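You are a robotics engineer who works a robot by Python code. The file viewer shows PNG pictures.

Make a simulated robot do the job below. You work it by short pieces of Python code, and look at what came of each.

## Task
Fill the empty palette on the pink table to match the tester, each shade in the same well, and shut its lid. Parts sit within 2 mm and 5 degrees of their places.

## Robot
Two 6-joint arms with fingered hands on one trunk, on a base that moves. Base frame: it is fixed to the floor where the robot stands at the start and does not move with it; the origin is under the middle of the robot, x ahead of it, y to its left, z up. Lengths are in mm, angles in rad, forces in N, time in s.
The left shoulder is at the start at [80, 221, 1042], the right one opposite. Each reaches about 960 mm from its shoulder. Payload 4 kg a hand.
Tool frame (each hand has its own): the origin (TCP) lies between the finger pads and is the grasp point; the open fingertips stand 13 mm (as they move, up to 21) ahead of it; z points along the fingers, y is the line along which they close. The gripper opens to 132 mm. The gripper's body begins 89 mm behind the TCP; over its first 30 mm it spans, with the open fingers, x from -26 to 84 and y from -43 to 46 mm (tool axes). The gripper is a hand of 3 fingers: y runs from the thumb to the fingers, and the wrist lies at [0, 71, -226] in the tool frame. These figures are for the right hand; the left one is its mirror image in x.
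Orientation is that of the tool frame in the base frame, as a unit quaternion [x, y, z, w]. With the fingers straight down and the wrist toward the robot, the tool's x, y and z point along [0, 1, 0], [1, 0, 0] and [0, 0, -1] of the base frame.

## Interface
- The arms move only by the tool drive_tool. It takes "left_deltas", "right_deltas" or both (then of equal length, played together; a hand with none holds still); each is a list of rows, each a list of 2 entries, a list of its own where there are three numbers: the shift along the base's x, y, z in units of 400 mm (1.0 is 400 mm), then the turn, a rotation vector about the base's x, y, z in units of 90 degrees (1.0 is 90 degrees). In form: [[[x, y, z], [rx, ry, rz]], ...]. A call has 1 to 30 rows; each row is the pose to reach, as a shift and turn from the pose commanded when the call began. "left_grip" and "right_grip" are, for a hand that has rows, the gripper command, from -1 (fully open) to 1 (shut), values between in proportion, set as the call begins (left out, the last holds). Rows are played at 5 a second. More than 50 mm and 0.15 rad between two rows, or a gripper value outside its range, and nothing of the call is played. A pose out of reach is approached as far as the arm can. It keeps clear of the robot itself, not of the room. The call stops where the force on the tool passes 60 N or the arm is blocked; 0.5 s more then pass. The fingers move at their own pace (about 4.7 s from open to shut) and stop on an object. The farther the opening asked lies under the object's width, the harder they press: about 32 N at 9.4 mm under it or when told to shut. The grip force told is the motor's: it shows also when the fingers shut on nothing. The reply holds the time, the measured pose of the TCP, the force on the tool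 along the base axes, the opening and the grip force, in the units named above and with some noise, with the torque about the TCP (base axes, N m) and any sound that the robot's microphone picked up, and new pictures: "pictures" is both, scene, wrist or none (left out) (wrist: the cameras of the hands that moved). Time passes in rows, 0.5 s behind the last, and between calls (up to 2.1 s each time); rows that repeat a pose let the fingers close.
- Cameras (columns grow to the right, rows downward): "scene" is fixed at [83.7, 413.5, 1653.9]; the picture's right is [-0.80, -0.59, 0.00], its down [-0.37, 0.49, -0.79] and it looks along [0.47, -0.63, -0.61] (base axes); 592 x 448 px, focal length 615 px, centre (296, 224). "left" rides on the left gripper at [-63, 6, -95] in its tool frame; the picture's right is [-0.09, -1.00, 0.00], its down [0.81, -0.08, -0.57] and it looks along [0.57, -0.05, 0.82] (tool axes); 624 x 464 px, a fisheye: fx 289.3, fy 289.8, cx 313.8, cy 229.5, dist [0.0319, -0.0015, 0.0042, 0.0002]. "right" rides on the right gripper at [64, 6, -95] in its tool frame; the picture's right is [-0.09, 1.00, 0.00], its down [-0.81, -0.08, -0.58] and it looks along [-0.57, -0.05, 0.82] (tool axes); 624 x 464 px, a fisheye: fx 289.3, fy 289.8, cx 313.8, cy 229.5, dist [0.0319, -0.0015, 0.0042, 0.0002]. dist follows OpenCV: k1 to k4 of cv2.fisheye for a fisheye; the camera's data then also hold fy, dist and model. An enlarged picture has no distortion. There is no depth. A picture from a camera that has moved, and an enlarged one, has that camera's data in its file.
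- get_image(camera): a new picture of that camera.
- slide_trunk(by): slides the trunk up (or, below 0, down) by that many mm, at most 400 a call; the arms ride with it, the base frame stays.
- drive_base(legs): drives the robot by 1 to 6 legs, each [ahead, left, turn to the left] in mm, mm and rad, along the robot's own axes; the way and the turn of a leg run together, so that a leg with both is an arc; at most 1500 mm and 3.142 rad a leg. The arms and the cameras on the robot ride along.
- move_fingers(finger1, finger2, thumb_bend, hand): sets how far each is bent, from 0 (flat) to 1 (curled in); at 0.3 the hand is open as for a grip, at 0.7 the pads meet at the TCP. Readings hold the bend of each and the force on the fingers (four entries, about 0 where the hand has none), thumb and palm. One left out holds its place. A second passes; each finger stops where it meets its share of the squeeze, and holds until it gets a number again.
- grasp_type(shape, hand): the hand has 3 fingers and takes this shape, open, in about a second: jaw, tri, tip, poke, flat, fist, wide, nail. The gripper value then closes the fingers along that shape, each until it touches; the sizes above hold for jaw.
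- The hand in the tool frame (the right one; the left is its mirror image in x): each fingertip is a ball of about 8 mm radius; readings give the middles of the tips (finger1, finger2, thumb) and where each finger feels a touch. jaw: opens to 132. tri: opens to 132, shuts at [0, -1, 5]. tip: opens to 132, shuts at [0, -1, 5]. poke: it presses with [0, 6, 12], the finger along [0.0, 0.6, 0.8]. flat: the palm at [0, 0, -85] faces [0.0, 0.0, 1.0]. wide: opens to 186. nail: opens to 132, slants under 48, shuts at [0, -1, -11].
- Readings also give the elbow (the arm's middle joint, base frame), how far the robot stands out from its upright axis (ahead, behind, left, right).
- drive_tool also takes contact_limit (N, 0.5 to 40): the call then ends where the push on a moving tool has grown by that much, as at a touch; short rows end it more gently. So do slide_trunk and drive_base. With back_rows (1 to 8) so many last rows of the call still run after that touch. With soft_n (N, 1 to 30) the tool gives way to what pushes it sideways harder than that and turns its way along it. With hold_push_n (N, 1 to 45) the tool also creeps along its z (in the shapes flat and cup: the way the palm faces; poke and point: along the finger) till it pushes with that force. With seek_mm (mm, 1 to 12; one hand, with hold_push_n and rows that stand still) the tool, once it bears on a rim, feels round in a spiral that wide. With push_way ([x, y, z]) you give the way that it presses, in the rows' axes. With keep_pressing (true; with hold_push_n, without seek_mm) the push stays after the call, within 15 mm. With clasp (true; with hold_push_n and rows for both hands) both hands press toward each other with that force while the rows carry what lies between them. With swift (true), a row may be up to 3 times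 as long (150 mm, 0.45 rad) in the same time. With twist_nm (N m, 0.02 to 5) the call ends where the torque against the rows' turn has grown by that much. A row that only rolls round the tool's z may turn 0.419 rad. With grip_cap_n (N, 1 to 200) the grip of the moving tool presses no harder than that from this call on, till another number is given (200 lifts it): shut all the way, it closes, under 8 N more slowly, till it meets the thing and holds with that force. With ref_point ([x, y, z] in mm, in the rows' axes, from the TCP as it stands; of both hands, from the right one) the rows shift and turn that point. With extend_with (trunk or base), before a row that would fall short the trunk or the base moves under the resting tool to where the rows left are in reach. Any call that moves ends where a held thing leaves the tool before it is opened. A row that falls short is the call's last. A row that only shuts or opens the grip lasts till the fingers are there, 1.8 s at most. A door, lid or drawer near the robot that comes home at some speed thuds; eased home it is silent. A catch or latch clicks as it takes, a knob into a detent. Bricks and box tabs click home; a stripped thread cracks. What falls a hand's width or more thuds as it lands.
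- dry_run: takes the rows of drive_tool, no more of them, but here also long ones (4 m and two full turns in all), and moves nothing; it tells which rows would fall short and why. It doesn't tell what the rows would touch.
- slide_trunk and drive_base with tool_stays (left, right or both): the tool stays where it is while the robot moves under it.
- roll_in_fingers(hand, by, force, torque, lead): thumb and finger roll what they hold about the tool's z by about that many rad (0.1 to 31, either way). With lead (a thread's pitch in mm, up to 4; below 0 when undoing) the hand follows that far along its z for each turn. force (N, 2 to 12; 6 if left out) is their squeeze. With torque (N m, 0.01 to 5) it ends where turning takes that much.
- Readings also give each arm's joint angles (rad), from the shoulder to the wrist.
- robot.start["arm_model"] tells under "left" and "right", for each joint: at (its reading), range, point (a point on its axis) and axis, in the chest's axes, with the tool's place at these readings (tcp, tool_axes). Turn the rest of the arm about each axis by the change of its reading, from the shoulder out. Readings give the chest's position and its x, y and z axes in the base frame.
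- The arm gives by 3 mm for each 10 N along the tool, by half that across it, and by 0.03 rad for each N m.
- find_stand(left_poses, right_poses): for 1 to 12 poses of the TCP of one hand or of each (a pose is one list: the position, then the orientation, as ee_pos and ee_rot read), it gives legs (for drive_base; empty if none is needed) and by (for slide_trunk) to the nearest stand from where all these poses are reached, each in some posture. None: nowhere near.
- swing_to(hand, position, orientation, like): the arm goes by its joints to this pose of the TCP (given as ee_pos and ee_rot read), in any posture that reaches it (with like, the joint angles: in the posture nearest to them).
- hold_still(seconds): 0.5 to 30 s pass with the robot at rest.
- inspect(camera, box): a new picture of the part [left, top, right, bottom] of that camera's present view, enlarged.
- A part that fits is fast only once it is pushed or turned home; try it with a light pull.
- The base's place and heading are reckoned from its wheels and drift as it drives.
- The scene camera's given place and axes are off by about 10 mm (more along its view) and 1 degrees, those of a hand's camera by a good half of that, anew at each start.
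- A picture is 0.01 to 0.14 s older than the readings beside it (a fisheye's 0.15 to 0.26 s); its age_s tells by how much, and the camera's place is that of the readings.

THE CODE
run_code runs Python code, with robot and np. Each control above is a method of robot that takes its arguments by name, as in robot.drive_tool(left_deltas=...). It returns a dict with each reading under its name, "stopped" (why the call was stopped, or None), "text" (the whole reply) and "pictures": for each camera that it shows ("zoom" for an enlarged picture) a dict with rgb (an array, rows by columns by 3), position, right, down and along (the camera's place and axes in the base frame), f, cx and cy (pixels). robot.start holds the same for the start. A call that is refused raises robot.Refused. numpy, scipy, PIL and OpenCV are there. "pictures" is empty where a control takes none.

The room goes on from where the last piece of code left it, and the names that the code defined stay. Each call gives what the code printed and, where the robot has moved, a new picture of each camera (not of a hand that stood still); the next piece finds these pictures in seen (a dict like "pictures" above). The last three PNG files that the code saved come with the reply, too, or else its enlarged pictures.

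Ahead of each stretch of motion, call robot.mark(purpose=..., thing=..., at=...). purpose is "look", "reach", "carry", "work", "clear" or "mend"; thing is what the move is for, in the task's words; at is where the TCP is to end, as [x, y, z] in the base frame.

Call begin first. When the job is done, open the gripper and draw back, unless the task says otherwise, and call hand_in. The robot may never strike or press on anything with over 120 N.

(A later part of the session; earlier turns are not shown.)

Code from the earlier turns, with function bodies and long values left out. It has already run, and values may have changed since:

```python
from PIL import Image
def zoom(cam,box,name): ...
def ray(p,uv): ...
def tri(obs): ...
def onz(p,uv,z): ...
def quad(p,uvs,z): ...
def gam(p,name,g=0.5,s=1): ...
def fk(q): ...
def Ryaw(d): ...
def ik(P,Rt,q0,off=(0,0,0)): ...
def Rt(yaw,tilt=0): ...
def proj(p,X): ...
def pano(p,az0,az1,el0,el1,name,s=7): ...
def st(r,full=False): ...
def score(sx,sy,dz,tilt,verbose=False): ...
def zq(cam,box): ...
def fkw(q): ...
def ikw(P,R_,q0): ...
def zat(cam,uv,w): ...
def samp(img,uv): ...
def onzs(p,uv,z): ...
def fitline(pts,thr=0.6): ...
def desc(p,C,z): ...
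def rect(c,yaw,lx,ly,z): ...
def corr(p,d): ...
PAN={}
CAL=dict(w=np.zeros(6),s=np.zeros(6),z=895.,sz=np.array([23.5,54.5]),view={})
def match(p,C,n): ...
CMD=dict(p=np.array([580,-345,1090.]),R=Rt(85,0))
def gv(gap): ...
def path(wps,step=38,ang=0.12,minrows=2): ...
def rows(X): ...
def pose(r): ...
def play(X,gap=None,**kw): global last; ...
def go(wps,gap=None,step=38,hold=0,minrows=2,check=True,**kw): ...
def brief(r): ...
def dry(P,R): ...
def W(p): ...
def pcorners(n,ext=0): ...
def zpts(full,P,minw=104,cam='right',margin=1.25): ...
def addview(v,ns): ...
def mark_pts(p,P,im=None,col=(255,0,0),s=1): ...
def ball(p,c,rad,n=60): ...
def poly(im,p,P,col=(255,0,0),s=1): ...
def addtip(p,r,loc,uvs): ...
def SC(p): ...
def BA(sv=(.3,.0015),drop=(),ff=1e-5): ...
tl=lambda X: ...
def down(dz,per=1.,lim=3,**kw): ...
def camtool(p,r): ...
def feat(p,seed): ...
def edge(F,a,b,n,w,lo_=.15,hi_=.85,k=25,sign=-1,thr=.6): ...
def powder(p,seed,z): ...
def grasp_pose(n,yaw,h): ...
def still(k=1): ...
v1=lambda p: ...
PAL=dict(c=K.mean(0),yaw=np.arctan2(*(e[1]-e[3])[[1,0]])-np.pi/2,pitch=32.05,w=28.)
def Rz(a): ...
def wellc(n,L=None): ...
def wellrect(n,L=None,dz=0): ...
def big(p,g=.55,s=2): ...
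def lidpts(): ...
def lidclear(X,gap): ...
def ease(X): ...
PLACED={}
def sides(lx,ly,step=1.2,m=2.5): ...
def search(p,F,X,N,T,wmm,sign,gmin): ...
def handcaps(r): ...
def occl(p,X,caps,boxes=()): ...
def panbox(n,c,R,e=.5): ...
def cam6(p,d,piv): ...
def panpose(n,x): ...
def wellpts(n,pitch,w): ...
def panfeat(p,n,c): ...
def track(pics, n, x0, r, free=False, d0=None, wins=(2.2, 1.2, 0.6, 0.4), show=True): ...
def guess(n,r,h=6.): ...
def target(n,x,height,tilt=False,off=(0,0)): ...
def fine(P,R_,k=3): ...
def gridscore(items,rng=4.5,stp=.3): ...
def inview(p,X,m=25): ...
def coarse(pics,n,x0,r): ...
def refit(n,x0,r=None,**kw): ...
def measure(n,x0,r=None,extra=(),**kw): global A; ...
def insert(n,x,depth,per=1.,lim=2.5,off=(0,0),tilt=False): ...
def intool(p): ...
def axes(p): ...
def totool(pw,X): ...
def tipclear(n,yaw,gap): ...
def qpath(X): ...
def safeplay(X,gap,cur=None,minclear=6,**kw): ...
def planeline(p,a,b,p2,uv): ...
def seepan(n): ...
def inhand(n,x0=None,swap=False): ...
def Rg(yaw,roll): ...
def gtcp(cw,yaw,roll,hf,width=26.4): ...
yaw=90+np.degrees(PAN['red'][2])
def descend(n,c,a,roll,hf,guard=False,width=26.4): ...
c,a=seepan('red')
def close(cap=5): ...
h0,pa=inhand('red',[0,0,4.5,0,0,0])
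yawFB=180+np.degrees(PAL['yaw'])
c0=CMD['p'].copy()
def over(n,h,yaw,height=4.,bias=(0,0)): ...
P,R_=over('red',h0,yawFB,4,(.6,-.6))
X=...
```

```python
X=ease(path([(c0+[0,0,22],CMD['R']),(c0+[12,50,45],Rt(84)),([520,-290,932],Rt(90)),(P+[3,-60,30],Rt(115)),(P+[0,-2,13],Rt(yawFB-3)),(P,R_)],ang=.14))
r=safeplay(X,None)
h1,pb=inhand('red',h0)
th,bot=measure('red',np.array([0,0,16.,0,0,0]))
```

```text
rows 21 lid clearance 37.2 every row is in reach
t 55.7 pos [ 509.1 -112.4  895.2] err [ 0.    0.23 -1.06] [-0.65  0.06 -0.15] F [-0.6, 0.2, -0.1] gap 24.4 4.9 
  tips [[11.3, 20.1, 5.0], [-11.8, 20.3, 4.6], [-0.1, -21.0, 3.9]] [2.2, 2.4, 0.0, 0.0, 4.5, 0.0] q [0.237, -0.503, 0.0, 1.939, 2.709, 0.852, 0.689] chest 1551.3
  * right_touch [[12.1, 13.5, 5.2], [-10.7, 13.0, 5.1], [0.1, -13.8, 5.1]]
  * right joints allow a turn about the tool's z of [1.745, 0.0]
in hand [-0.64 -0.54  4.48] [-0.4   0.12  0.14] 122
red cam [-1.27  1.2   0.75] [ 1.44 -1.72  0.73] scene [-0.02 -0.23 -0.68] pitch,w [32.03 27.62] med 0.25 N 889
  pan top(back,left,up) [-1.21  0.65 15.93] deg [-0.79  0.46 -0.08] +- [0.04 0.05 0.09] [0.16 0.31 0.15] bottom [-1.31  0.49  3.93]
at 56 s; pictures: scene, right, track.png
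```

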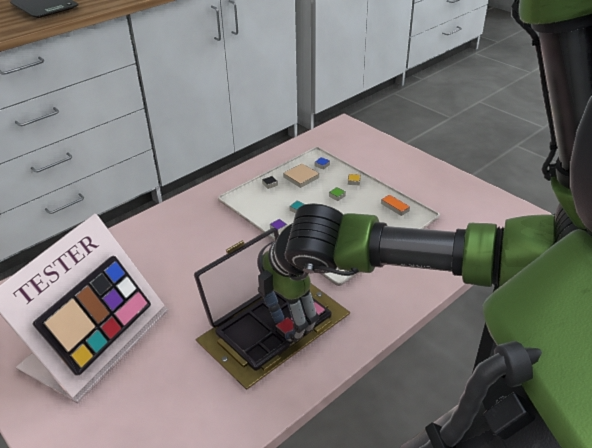

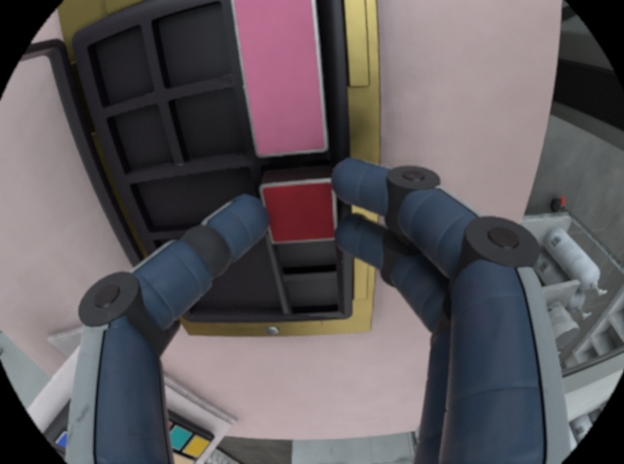

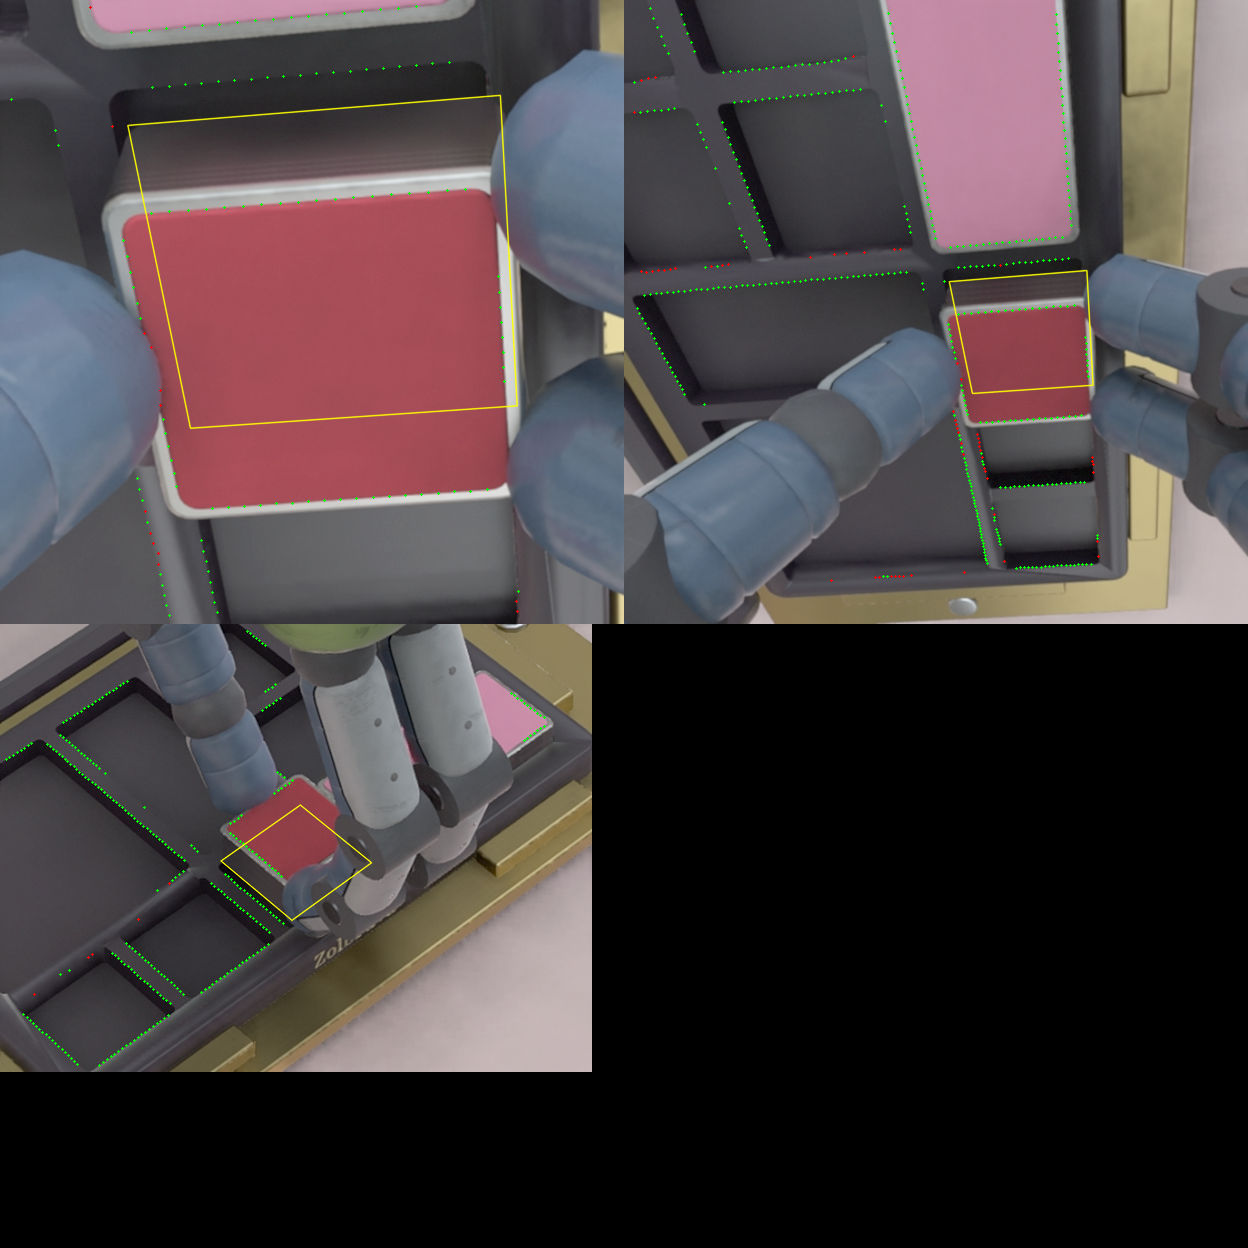

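```python
def settle(n,th,height=1.,tol=.45,tries=2,extra=()):
    for i in range(tries):
        P,R_,xn=target(n,th[12:18],height)
        if abs(th[17])<.006: P,R_,xn=target(n,np.r_[th[12:17],0],height)
        r=play(fine(P,R_));brief(r)
        th,bot=measure(n,xn,extra=extra)
        if np.abs(bot[:2]).max()<tol: return th,bot,True
        height=min(height,bot[2])
    return th,bot,False
th,bot,ok=settle('red',th,tries=1)
if ok:
    xn=insert('red',np.r_[th[12:17],0],1.9)
    th,bot=measure('red',xn)
```

```text
t 56.3 pos [ 509.3 -114.1  892.9] err [-1.   -0.76 -0.43] [-0.65  0.06 -0.15] F [0.1, -0.5, 0.0] gap 24.4 5.3 
  tips [[11.3, 20.1, 5.0], [-11.8, 20.3, 4.6], [-0.1, -21.0, 3.9]] [2.3, 2.4, 0.1, 0.0, 4.5, 0.1] q [0.243, -0.499, 0.0, 1.93, 2.709, 0.843, 0.686] chest 1551.3
  * right_touch [[12.0, 12.6, 4.4], [-11.1, 12.9, 4.4], [0.2, -13.9, 4.8]]
  * right joints allow a turn about the tool's z of [1.745, 0.0]
red cam [-0.76  1.96  0.68] [ 1.36 -1.02 -0.38] scene [-0.1  -0.17 -0.58] pitch,w [32.03 27.62] med 0.28 N 871
  pan top(back,left,up) [-0.38  0.29 14.25] deg [-0.39  0.09 -0.3 ] +- [0.03 0.05 0.08] [0.17 0.3  0.16] bottom [-0.4   0.2   2.25]
t 57.9 pos [ 511.3 -112.8  890.1] err [0.65 0.81 0.91] [-0.65  0.06 -0.15] F [-0.9, -0.3, 0.1] gap 24.1 5.3 
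  tips [[11.3, 20.1, 5.0], [-11.6, 18.9, 5.4], [-0.1, -21.0, 3.9]] [2.3, 3.0, 0.1, 0.0, 4.3, 0.0] q [0.246, -0.494, 0.0, 1.915, 2.709, 0.834, 0.688] chest 1551.3
  * right_touch [[11.2, 13.3, 5.5], [-10.6, 13.0, 5.4], [-0.7, -13.6, 4.8]]
  * right joints allow a turn about the tool's z of [1.745, 0.0]
red cam [-0.96  1.81  1.19] [ 2.15 -1.87 -0.64] scene [-0.07 -0.21 -0.66] pitch,w [32.03 27.62] med 0.25 N 843
  pan top(back,left,up) [0.91 0.02 9.58] deg [ 0.57  1.77 -0.17] +- [0.04 0.06 0.1 ] [0.17 0.35 0.16] bottom [ 0.54  0.14 -2.41]
at 58 s; pictures: scene, right, track.png
```

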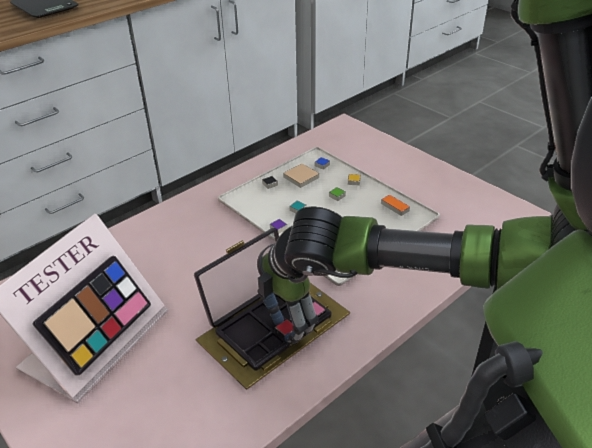

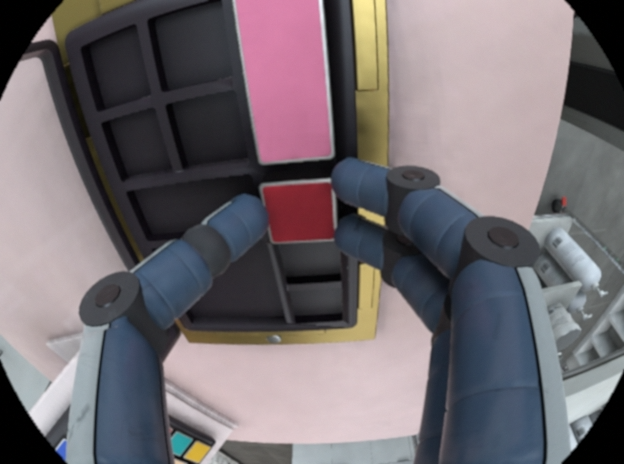

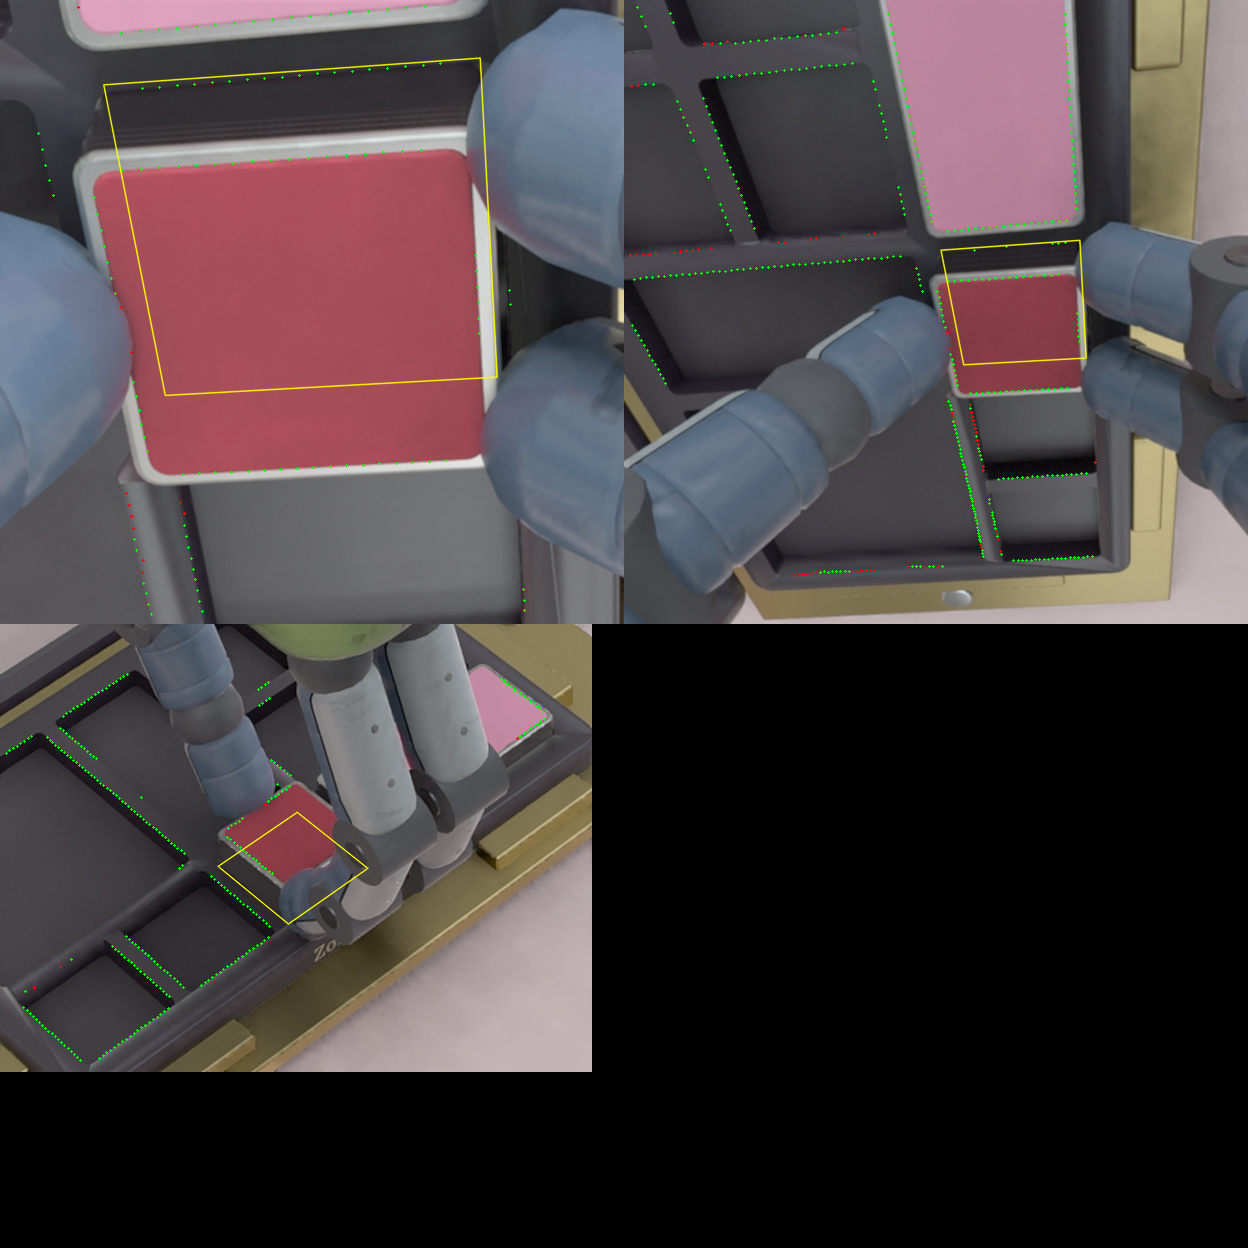

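```python
def release(n,gap,up=.4):
    robot.mark(purpose='clear',thing=n+' pan',at=CMD['p'].tolist())
    X=still(1);X[0,2]+=up
    r=play(X,gap=gap);brief(r)
    th,bot=measure(n,np.array([0,0,6.,0,0,0]))
    ok=abs(th[14]-6)<.8 and np.abs(th[12:14]).max()<1 and np.abs(th[15:17]).max()<.035
    if ok: PLACED[n]=np.r_[th[12:15],0,0,th[17]]
    print('seated' if ok else 'NOT SEATED');return th,ok
th,ok=release('red',32)
for n in ('teal','yellow','beige','brown','purple','black','white','blue'):
    y=90+np.degrees(PAN[n][2]);print(n,PAN[n][:2],round(y,1),tipclear(n,y,34+32*(n=='beige')),tipclear(n,y+90,34+32*(n in('beige','brown'))))
```

```text
t 58.8 pos [ 511.6 -113.2  889.9] err [0.95 0.41 0.31] [-0.65  0.06 -0.15] F [0.8, -0.1, 0.3] gap 30.8 0.0 
  tips [[11.8, 22.5, 4.9], [-11.8, 22.9, 4.8], [-0.2, -23.9, 3.8]] [0.2, 0.0, 0.1, 0.0, 0.1, 0.0] q [0.248, -0.494, 0.0, 1.915, 2.709, 0.833, 0.686] chest 1551.3
  * right joints allow a turn about the tool's z of [1.745, 0.0]
red cam [-1.4   1.67  1.27] [ 2.14 -1.03 -0.35] scene [-0.26 -0.15 -0.76] pitch,w [32.03 27.62] med 0.25 N 874
  pan top(back,left,up) [ 0.12 -0.15  5.75] deg [ 0.24  0.41 -0.58] +- [0.03 0.05 0.09] [0.16 0.32 0.14] bottom [ 0.03 -0.1  -6.25]
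seated
teal [ 702.96 -400.98] 88.2 [(35.1, 'purple'), (34.3, 'purple'), (56.6, 'green')] [(34.4, 'grey'), (29.3, 'grey'), (62.3, 'purple')]
yellow [ 662.85 -556.03] 118.1 [(39.9, 'green'), (26.0, 'green'), (15.9, 'rim')] [(11.1, 'rim'), (30.0, 'rim'), (41.8, 'green')]
beige [ 768.82 -501.14] 79.2 [(30.0, 'black'), (17.2, 'black'), (14.1, 'blue')] [(51.6, 'green'), (53.3, 'green'), (16.4, 'rim')]
brown [ 575.42 -321.54] 90.6 [(18.2, 'rim'), (13.9, 'rim'), (58.3, 'grey')] [(32.4, 'rim'), (27.7, 'rim'), (33.1, 'rim')]
purple [ 697.37 -327.5 ] 78.6 [(0.5, 'rim'), (1.2, 'rim'), (34.9, 'teal')] [(37.1, 'rim'), (13.1, 'rim'), (26.6, 'rim')]
black [ 809.11 -438.66] 68.1 [(36.9, 'rim'), (13.4, 'rim'), (14.6, 'beige')] [(32.7, 'beige'), (52.2, 'rim'), (4.9, 'rim')]
white [ 563.56 -422.09] 52.3 [(47.9, 'grey'), (28.1, 'grey'), (65.7, 'rim')] [(49.6, 'rim'), (60.5, 'rim'), (45.8, 'grey')]
blue [ 758.92 -569.21] 89.7 [(17.1, 'beige'), (12.7, 'beige'), (14.6, 'rim')] [(23.7, 'rim'), (32.2, 'beige'), (29.8, 'rim')]
at 59 s; pictures: scene, right, track.png
```

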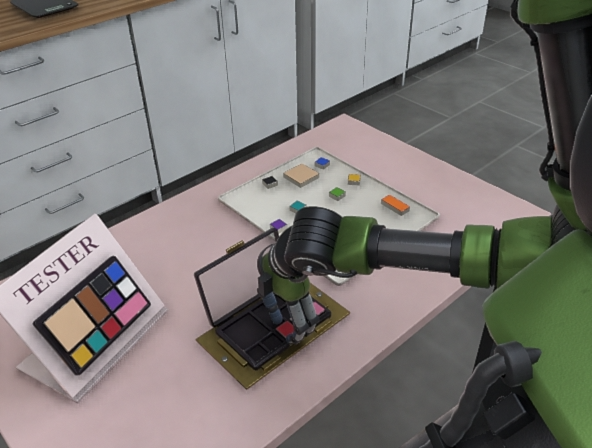

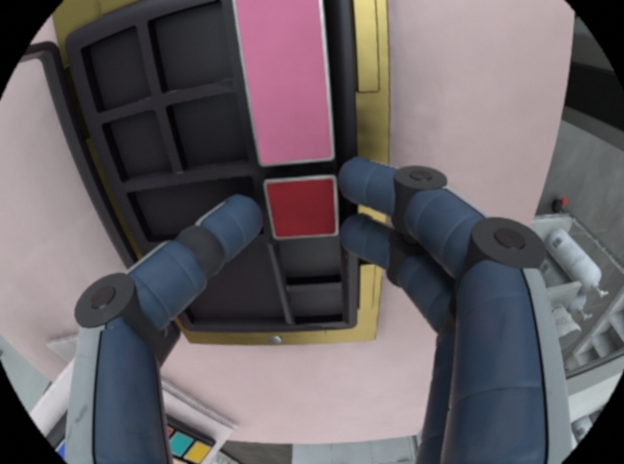

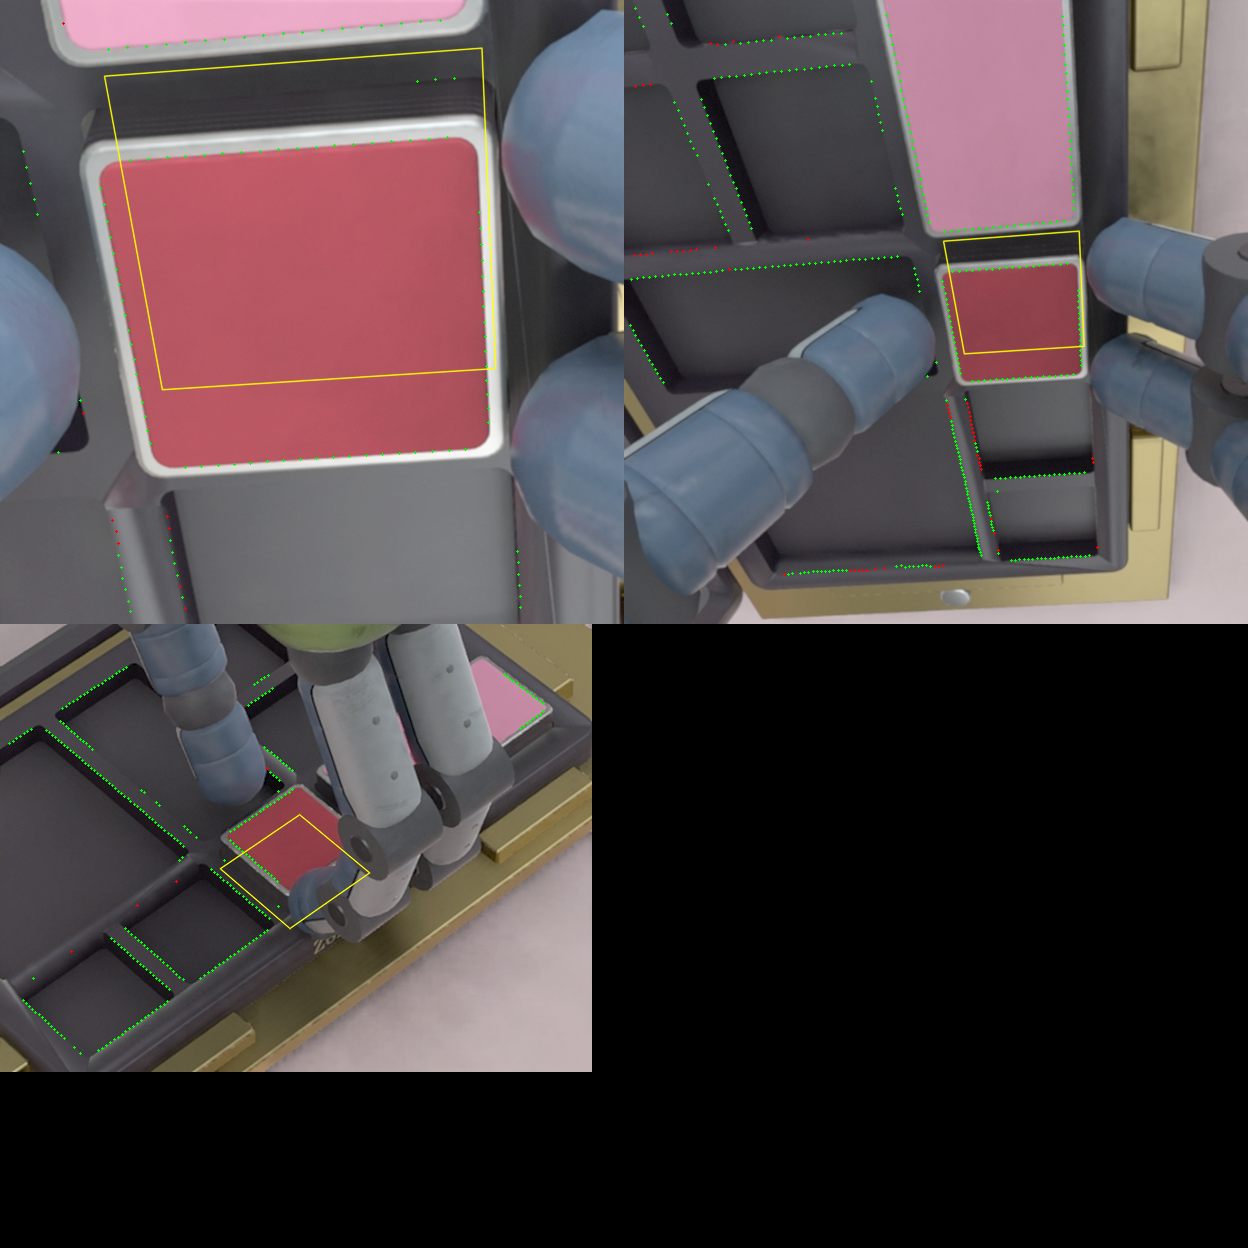

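```python
def curyaw(): u=CMD['R'][:,1];return np.degrees(np.arctan2(u[1],u[0]))
def reach(n,yaw,gap,play_=True,**kw):
    R_=Rt(yaw);P=np.r_[PAN[n][:2],CAL['z']+5];c0=CMD['p'].copy();y0=curyaw()%360
    if y0>130: w=[(c0+[0,-1,19],Rt(y0-2)),([516,min(-172,c0[1]-70),926],Rt(114)),([545,-280,934],Rt(92+(yaw-90)*.2))]
    else: w=[(c0+[-1,-1,17],CMD['R']),([min(c0[0]-12,545),min(c0[1]-45,-190),926],Rt(y0+2)),([555,-295,934],Rt(y0+(yaw-y0)*.3))]
    d=P-w[-1][0];d[2]=0;L=np.linalg.norm(d)
    if L>110: w.append((P-d/L*40+[0,0,45],Rt(yaw+(np.degrees(np.arctan2(w[-1][1][1,1],w[-1][1][0,1]))-yaw)*.15)))
    X=ease(path(w+[(P+[0,0,14],R_)],ang=.14))
    if not play_: return X
    robot.mark(purpose='reach',thing=n+' pan',at=P.tolist())
    return safeplay(X,gap,**kw)
def grab(n,hf=-.5,roll=0,cap=5):
    c,a=seepan(n)
    assert np.abs(c[:2]).max()<4 and abs(a)<.06
    descend(n,c,a,roll,hf);r=close(cap)
    h,p=inhand(n,[0,0,5,np.radians(roll),0,0]);Image.fromarray(p['rgb']).save('a.png');return h
n='teal';r=reach(n,90+np.degrees(PAN[n][2]),35)
h0=grab(n)
```

```text
rows 20 lid clearance 27.0 right hand would fall short: row 7, 8, 9, 10, 11 (row 7: the arm would meet the robot's body; short by 11.0 mm and 0.122 rad; another posture of the arm reaches the last pose; with extend_with the robot looks for a place from which the rows are in reach)
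[[ 0.25 -0.5   1.97  2.73  0.87  0.67  0.  ]
 [ 0.25 -0.5   1.99  2.66  0.95  0.79  0.  ]
 [ 0.25 -0.49  2.    2.6   1.03  0.93  0.  ]
 [ 0.25 -0.48  2.    2.55  1.11  1.05  0.  ]
 [ 0.27 -0.46  1.99  2.51  1.19  1.15  0.  ]
 [ 0.3  -0.45  1.99  2.49  1.26  1.24  0.  ]
 [ 0.33 -0.43  1.98  2.47  1.33  1.31  0.  ]
 [ 0.39 -0.41  1.97  2.46  1.4   1.37  0.  ]
 [ 0.47 -0.38  1.96  2.46  1.44  1.41  0.  ]
 [ 0.59 -0.34  1.94  2.45  1.48  1.41  0.  ]
 [ 0.71 -0.28  1.9   2.46  1.48  1.39  0.  ]
 [ 0.8  -0.2   1.83  2.47  1.46  1.34  0.  ]
 [ 0.84 -0.11  1.74  2.47  1.44  1.31  0.  ]
 [ 0.87 -0.01  1.64  2.47  1.42  1.3   0.  ]
 [ 0.89  0.09  1.51  2.47  1.39  1.3   0.  ]
 [ 0.92  0.19  1.36  2.47  1.35  1.32  0.  ]
 [ 0.93  0.26  1.23  2.46  1.29  1.36  0.  ]
 [ 0.93  0.28  1.17  2.45  1.26  1.38  0.  ]
 [ 0.93  0.29  1.16  2.45  1.25  1.39  0.  ]
 [ 0.93  0.29  1.16  2.45  1.25  1.39  0.  ]]
Traceback (most recent call last):
  File "code53", line 18, in <module>
    n='teal';r=reach(n,90+np.degrees(PAN[n][2]),35)
               ~~~~~^^^^^^^^^^^^^^^^^^^^^^^^^^^^^^^
  File "code53", line 12, in reach
    return safeplay(X,gap,**kw)
  File "code39", line 30, in safeplay
    if lc<minclear or not d.startswith('every row'): print(qpath(X));raise RuntimeError('not played')
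                                                                     ^^^^^^^^^^^^^^^^^^^^^^^^^^^^^^^^
RuntimeError: not played
at 59 s; pictures: scene
```

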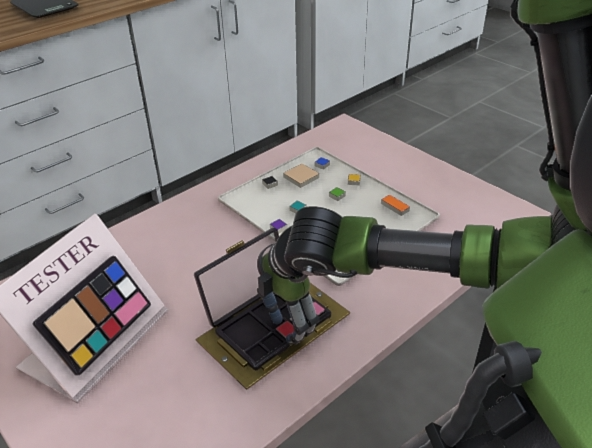

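```python
def reachable(X): return robot.dry_run(right_deltas=rows(X))['text'].startswith('every row')
def yawof(R): return np.degrees(np.arctan2(R[1,1],R[0,1]))
def reach(n,yaw,gap,play_=True,**kw):
    R_=Rt(yaw);P=np.r_[PAN[n][:2],CAL['z']+5];c0=CMD['p'].copy();y0=curyaw()%360
    for ym in (110,103,96):
        if y0>130: w=[(c0+[0,-1,19],Rt(y0-2)),([522,-162,926],Rt(ym)),([545,-280,934],Rt(86+(yaw-86)*.2))]
        else: w=[(c0+[-1,-1,17],CMD['R']),([min(c0[0]-12,545),min(c0[1]-45,-190),926],Rt(y0+2)),([555,-295,934],Rt(y0+(yaw-y0)*.3))]
        d=P-w[-1][0];d[2]=0;L=np.linalg.norm(d)
        if L>110: w.append((P-d/L*40+[0,0,45],Rt(yaw+(yawof(w[-1][1])-yaw)*.15)))
        X=ease(path(w+[(P+[0,0,14],R_)],ang=.14))
        if y0<130 or reachable(X): break
    if not play_: return X
    robot.mark(purpose='reach',thing=n+' pan',at=P.tolist())
    return safeplay(X,gap,**kw)
n='teal';r=reach(n,90+np.degrees(PAN[n][2]),35)
h0=grab(n)
```

```text
rows 21 lid clearance 27.4 every row is in reach
t 63.9 pos [ 703.5 -400.7  895.2] err [ 0.54  0.28 -0.05] [-0.11  0.23 -0.05] F [0.5, 0.1, 0.1] gap 34.8 0.0 
  tips [[12.1, 25.5, 5.0], [-12.4, 25.3, 4.4], [0.2, -25.4, 5.0]] [0.0, 0.0, 0.1, 0.0, 0.1, 0.0] q [0.93, 0.283, 0.0, 1.162, 2.447, 1.258, 1.388] chest 1551.9
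  * right joints allow a turn about the tool's z of [1.571, -0.698]
teal seen at [-1.37  0.48] 0.12 1.04 N 108 / 108 in tool [ 0.32  1.07 18.32] -0.14
shift [ -0.28   1.08 -13.72]
t 65.0 pos [ 702.1 -398.5  881.9] err [-0.57  1.41  0.38] [-0.11  0.23 -0.19] F [-0.2, -0.6, -0.1] gap 34.8 0.0 
  tips [[12.1, 25.5, 5.0], [-12.4, 25.3, 4.4], [0.2, -25.4, 5.0]] [0.0, 0.1, 0.1, 0.1, 0.1, 0.0] q [0.927, 0.291, 0.0, 1.107, 2.436, 1.225, 1.422] chest 1551.9
  * right joints allow a turn about the tool's z of [1.396, -0.698]
t 66.1 pos [ 702.2 -398.7  882. ] err [-0.47  1.21  0.48] [-0.11  0.23 -0.19] F [0.5, -0.1, -0.8] gap 23.6 5.4 
  tips [[11.8, 19.9, 6.0], [-12.4, 20.4, 5.4], [0.4, -20.0, 4.2]] [2.3, 2.0, 0.0, 0.0, 4.4, 0.1] q [0.927, 0.291, 0.0, 1.107, 2.436, 1.225, 1.422] chest 1551.9
  * left_mean force [-0.01, -0.29, 0.2]
  * right_mean force [-0.34, -0.02, 0.47]
  * right_touch [[10.8, 14.2, 4.9], [-12.1, 14.1, 5.4], [0.7, -13.2, 5.7]]
  * right joints allow a turn about the tool's z of [1.396, -0.698]
in hand [-0.83 -0.28  4.59] [-0.56 -0.41 -0.88] 114
at 66 s; pictures: scene, right, pan.png, a.png
```

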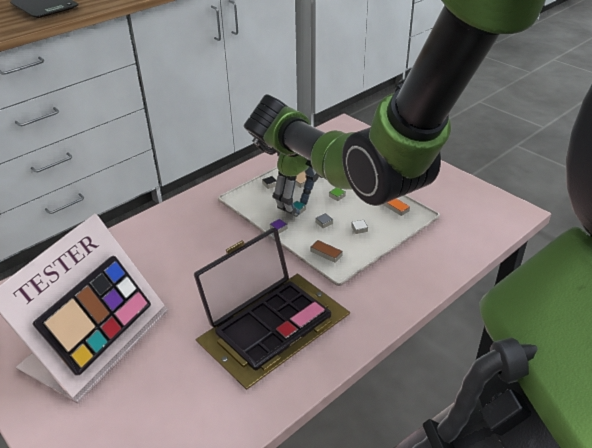

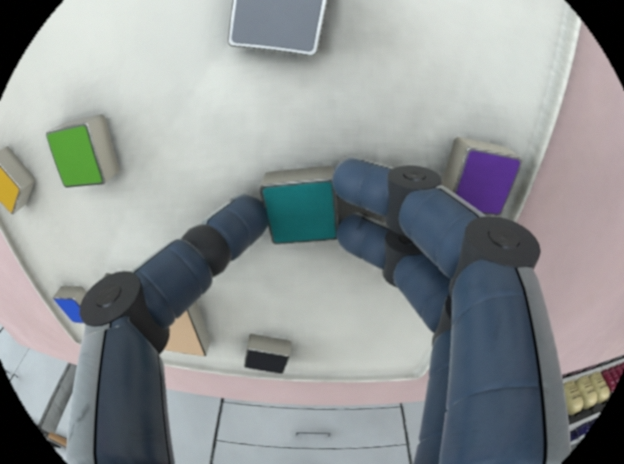

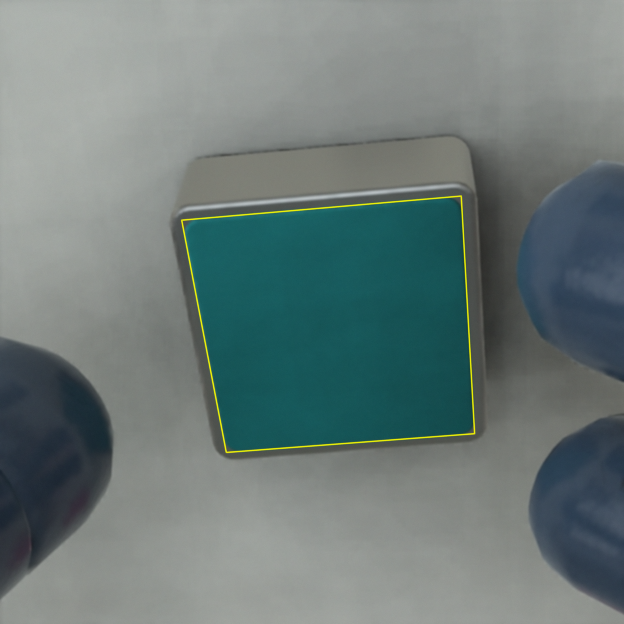

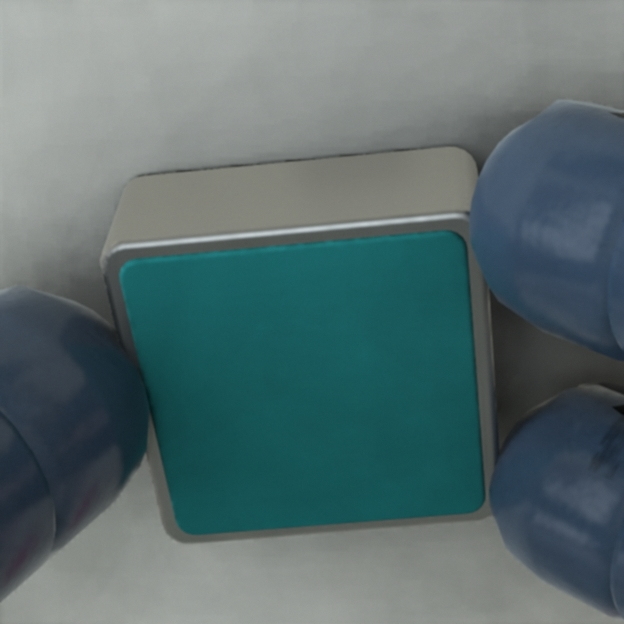

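```python
def carry(n,h,yaw,height=3.5,bias=(1.2,-1.1),play_=True,**kw):
    P,R_=over(n,h,yaw,height,bias);c0=CMD['p'].copy();y0=curyaw()
    for ym in (110,103,96):
        m=np.array([550,-290,934.]);d=m-c0;d[2]=0;L=np.linalg.norm(d)
        w=[(c0+[0,0,19],CMD['R'])]
        if L>110: w.append((c0+d/L*45+[0,0,45],Rt(y0+(84-y0)*.15)))
        w.append((m,Rt(84+(y0-84)*.2)))
        if yaw>130: w+=[([522,-162+.5*(P[1]+112),926],Rt(ym)),(P+[0,-2,13],Rt(yaw-3))]
        else: w+=[([min(P[0]-12,545),min(P[1]-45,-190),928],Rt(yaw+2)),(P+[-1,-3,13],R_)]
        X=ease(path(w+[(P,R_)],ang=.14))
        if yaw<130 or reachable(X): break
    if not play_: return X
    robot.mark(purpose='carry',thing=n+' pan',at=(P-[0,0,height+2]).tolist())
    return safeplay(X,None,**kw)
r=carry('teal',h0,yawFB)
h1,pb=inhand('teal',h0)
th,bot=measure('teal',np.array([0,0,15.5,0,0,0]))
```

```text
rows 22 lid clearance 26.9 every row is in reach
t 71.3 pos [516.5 -82.5 895.2] err [ 0.38 -0.33 -0.59] [-0.34 -0.13 -0.02] F [1.6, -0.1, 0.3] gap 23.4 4.6 
  tips [[11.8, 19.9, 6.0], [-11.3, 20.0, 5.2], [0.4, -20.0, 4.2]] [2.2, 2.6, 0.1, 0.0, 4.7, 0.1] q [0.105, -0.457, 0.0, 1.913, 2.63, 0.93, 0.848] chest 1551.3
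  * right_touch [[10.8, 12.2, 4.8], [-11.6, 14.2, 3.7], [-0.3, -14.3, 5.2]]
  * right joints allow a turn about the tool's z of [1.571, -0.175]
in hand [-0.94 -0.32  4.56] [-0.97 -1.97 -0.85] 111
teal cam [-1.68  1.96  1.06] [ 2.69 -0.39  0.77] scene [-0.43 -0.01 -0.51] pitch,w [32.03 27.62] med 0.23 N 756
  pan top(back,left,up) [-0.77  0.55 15.97] deg [ 1.25  0.71 -0.09] +- [0.05 0.06 0.1 ] [0.2  0.36 0.17] bottom [-0.92  0.81  3.98]
at 71 s; pictures: scene, right, track.png
```

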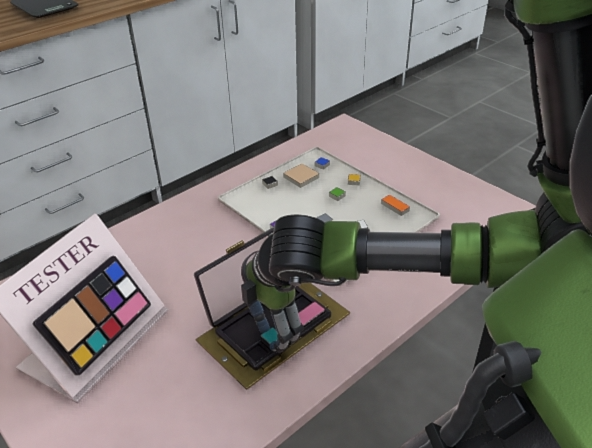

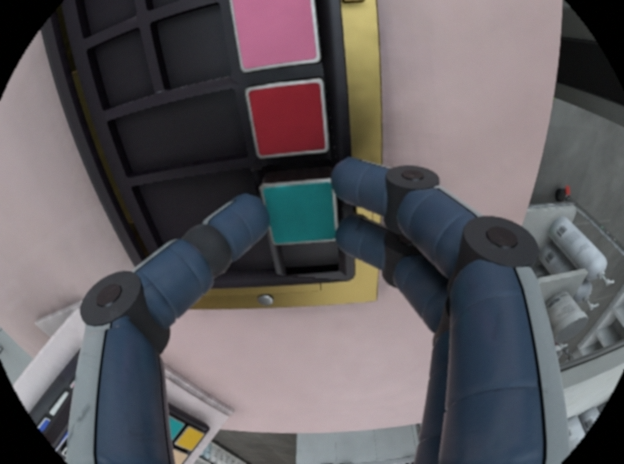

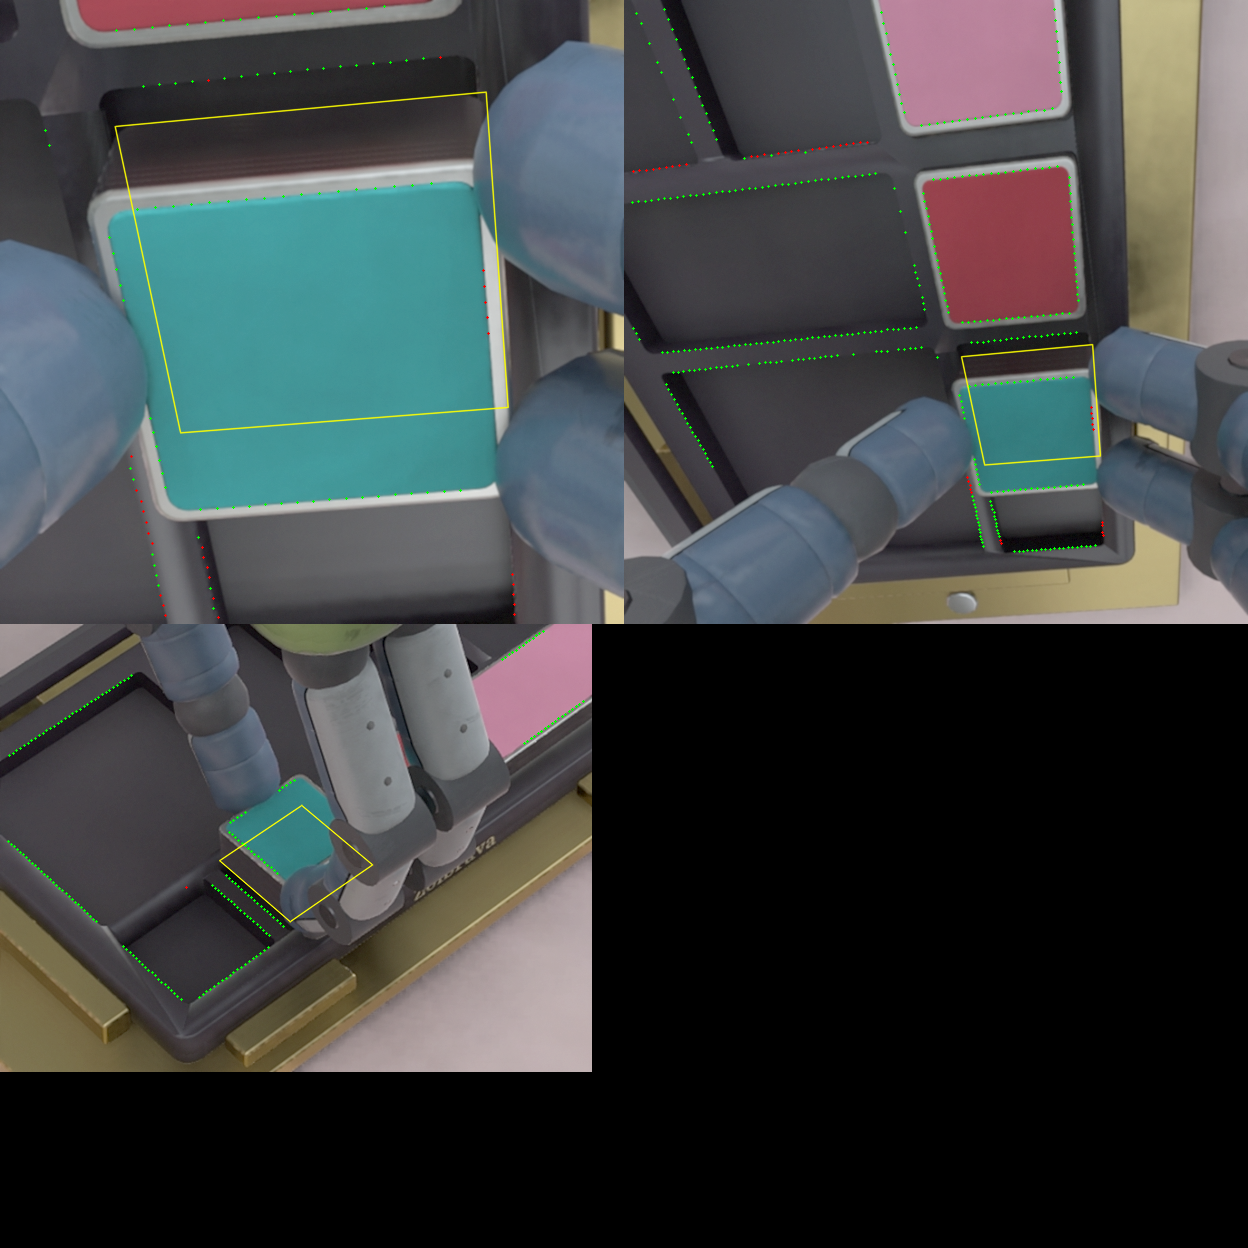

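```python
th,bot,ok=settle('teal',th,tries=1)
last=robot.hold_still(seconds=.5);brief(last)
th,bot=measure('teal',th[12:18])
if np.abs(bot[:2]).max()<.6:
    xn=insert('teal',np.r_[th[12:17],0],1.9,off=bot[:2]*.5)
    th,bot=measure('teal',xn)
    if bot[2]<-1: th,ok=release('teal',33)
```

```text
t 72.0 pos [515.3 -82.7 893.2] err [-1.58  0.43  0.39] [-0.34 -0.13 -0.02] F [-0.3, -0.3, 0.4] gap 23.4 5.0 
  tips [[11.8, 19.9, 6.0], [-11.3, 20.0, 5.2], [0.4, -20.0, 4.2]] [2.3, 2.5, 0.0, 0.1, 4.7, 0.1] q [0.115, -0.454, 0.0, 1.904, 2.634, 0.92, 0.841] chest 1551.3
  * right_touch [[10.8, 12.6, 5.2], [-12.3, 14.2, 5.3], [0.2, -14.0, 3.7]]
  * right joints allow a turn about the tool's z of [1.571, -0.175]
teal cam [-1.19  0.71 -0.28] [2.07 0.47 1.58] scene [-0.42 -0.02 -0.5 ] pitch,w [32.03 27.62] med 0.23 N 738
  pan top(back,left,up) [ 0.44 -0.54 14.19] deg [ 1.86  0.79 -0.05] +- [0.04 0.05 0.09] [0.19 0.3  0.15] bottom [ 0.28 -0.15  2.2 ]
t 72.5 pos [515.4 -82.7 893.1] err [-1.48  0.43  0.29] [-0.34 -0.13 -0.02] F [-0.4, -0.1, -0.1] gap 23.4 4.8 
  tips [[11.8, 19.9, 6.0], [-11.3, 20.0, 5.2], [0.4, -20.0, 4.2]] [2.3, 2.5, 0.0, 0.0, 4.7, 0.0] q [0.115, -0.454, 0.0, 1.904, 2.634, 0.92, 0.841] chest 1551.3
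  * left_mean force [-0.02, 0.03, 0.17]
  * right_mean force [0.11, -0.12, -0.28]
  * right_touch [[12.1, 12.7, 4.6], [-11.4, 13.5, 5.1], [0.0, -13.2, 5.5]]
teal cam [-0.82  0.25 -1.54] [2.8  1.41 1.18] scene [-0.43 -0.02 -0.52] pitch,w [32.03 27.62] med 0.23 N 716
  pan top(back,left,up) [ 0.99 -1.07 13.05] deg [1.54 1.14 0.09] +- [0.03 0.06 0.09] [0.19 0.3  0.15] bottom [ 0.75 -0.75  1.06]
at 73 s; pictures: scene, track.png
```

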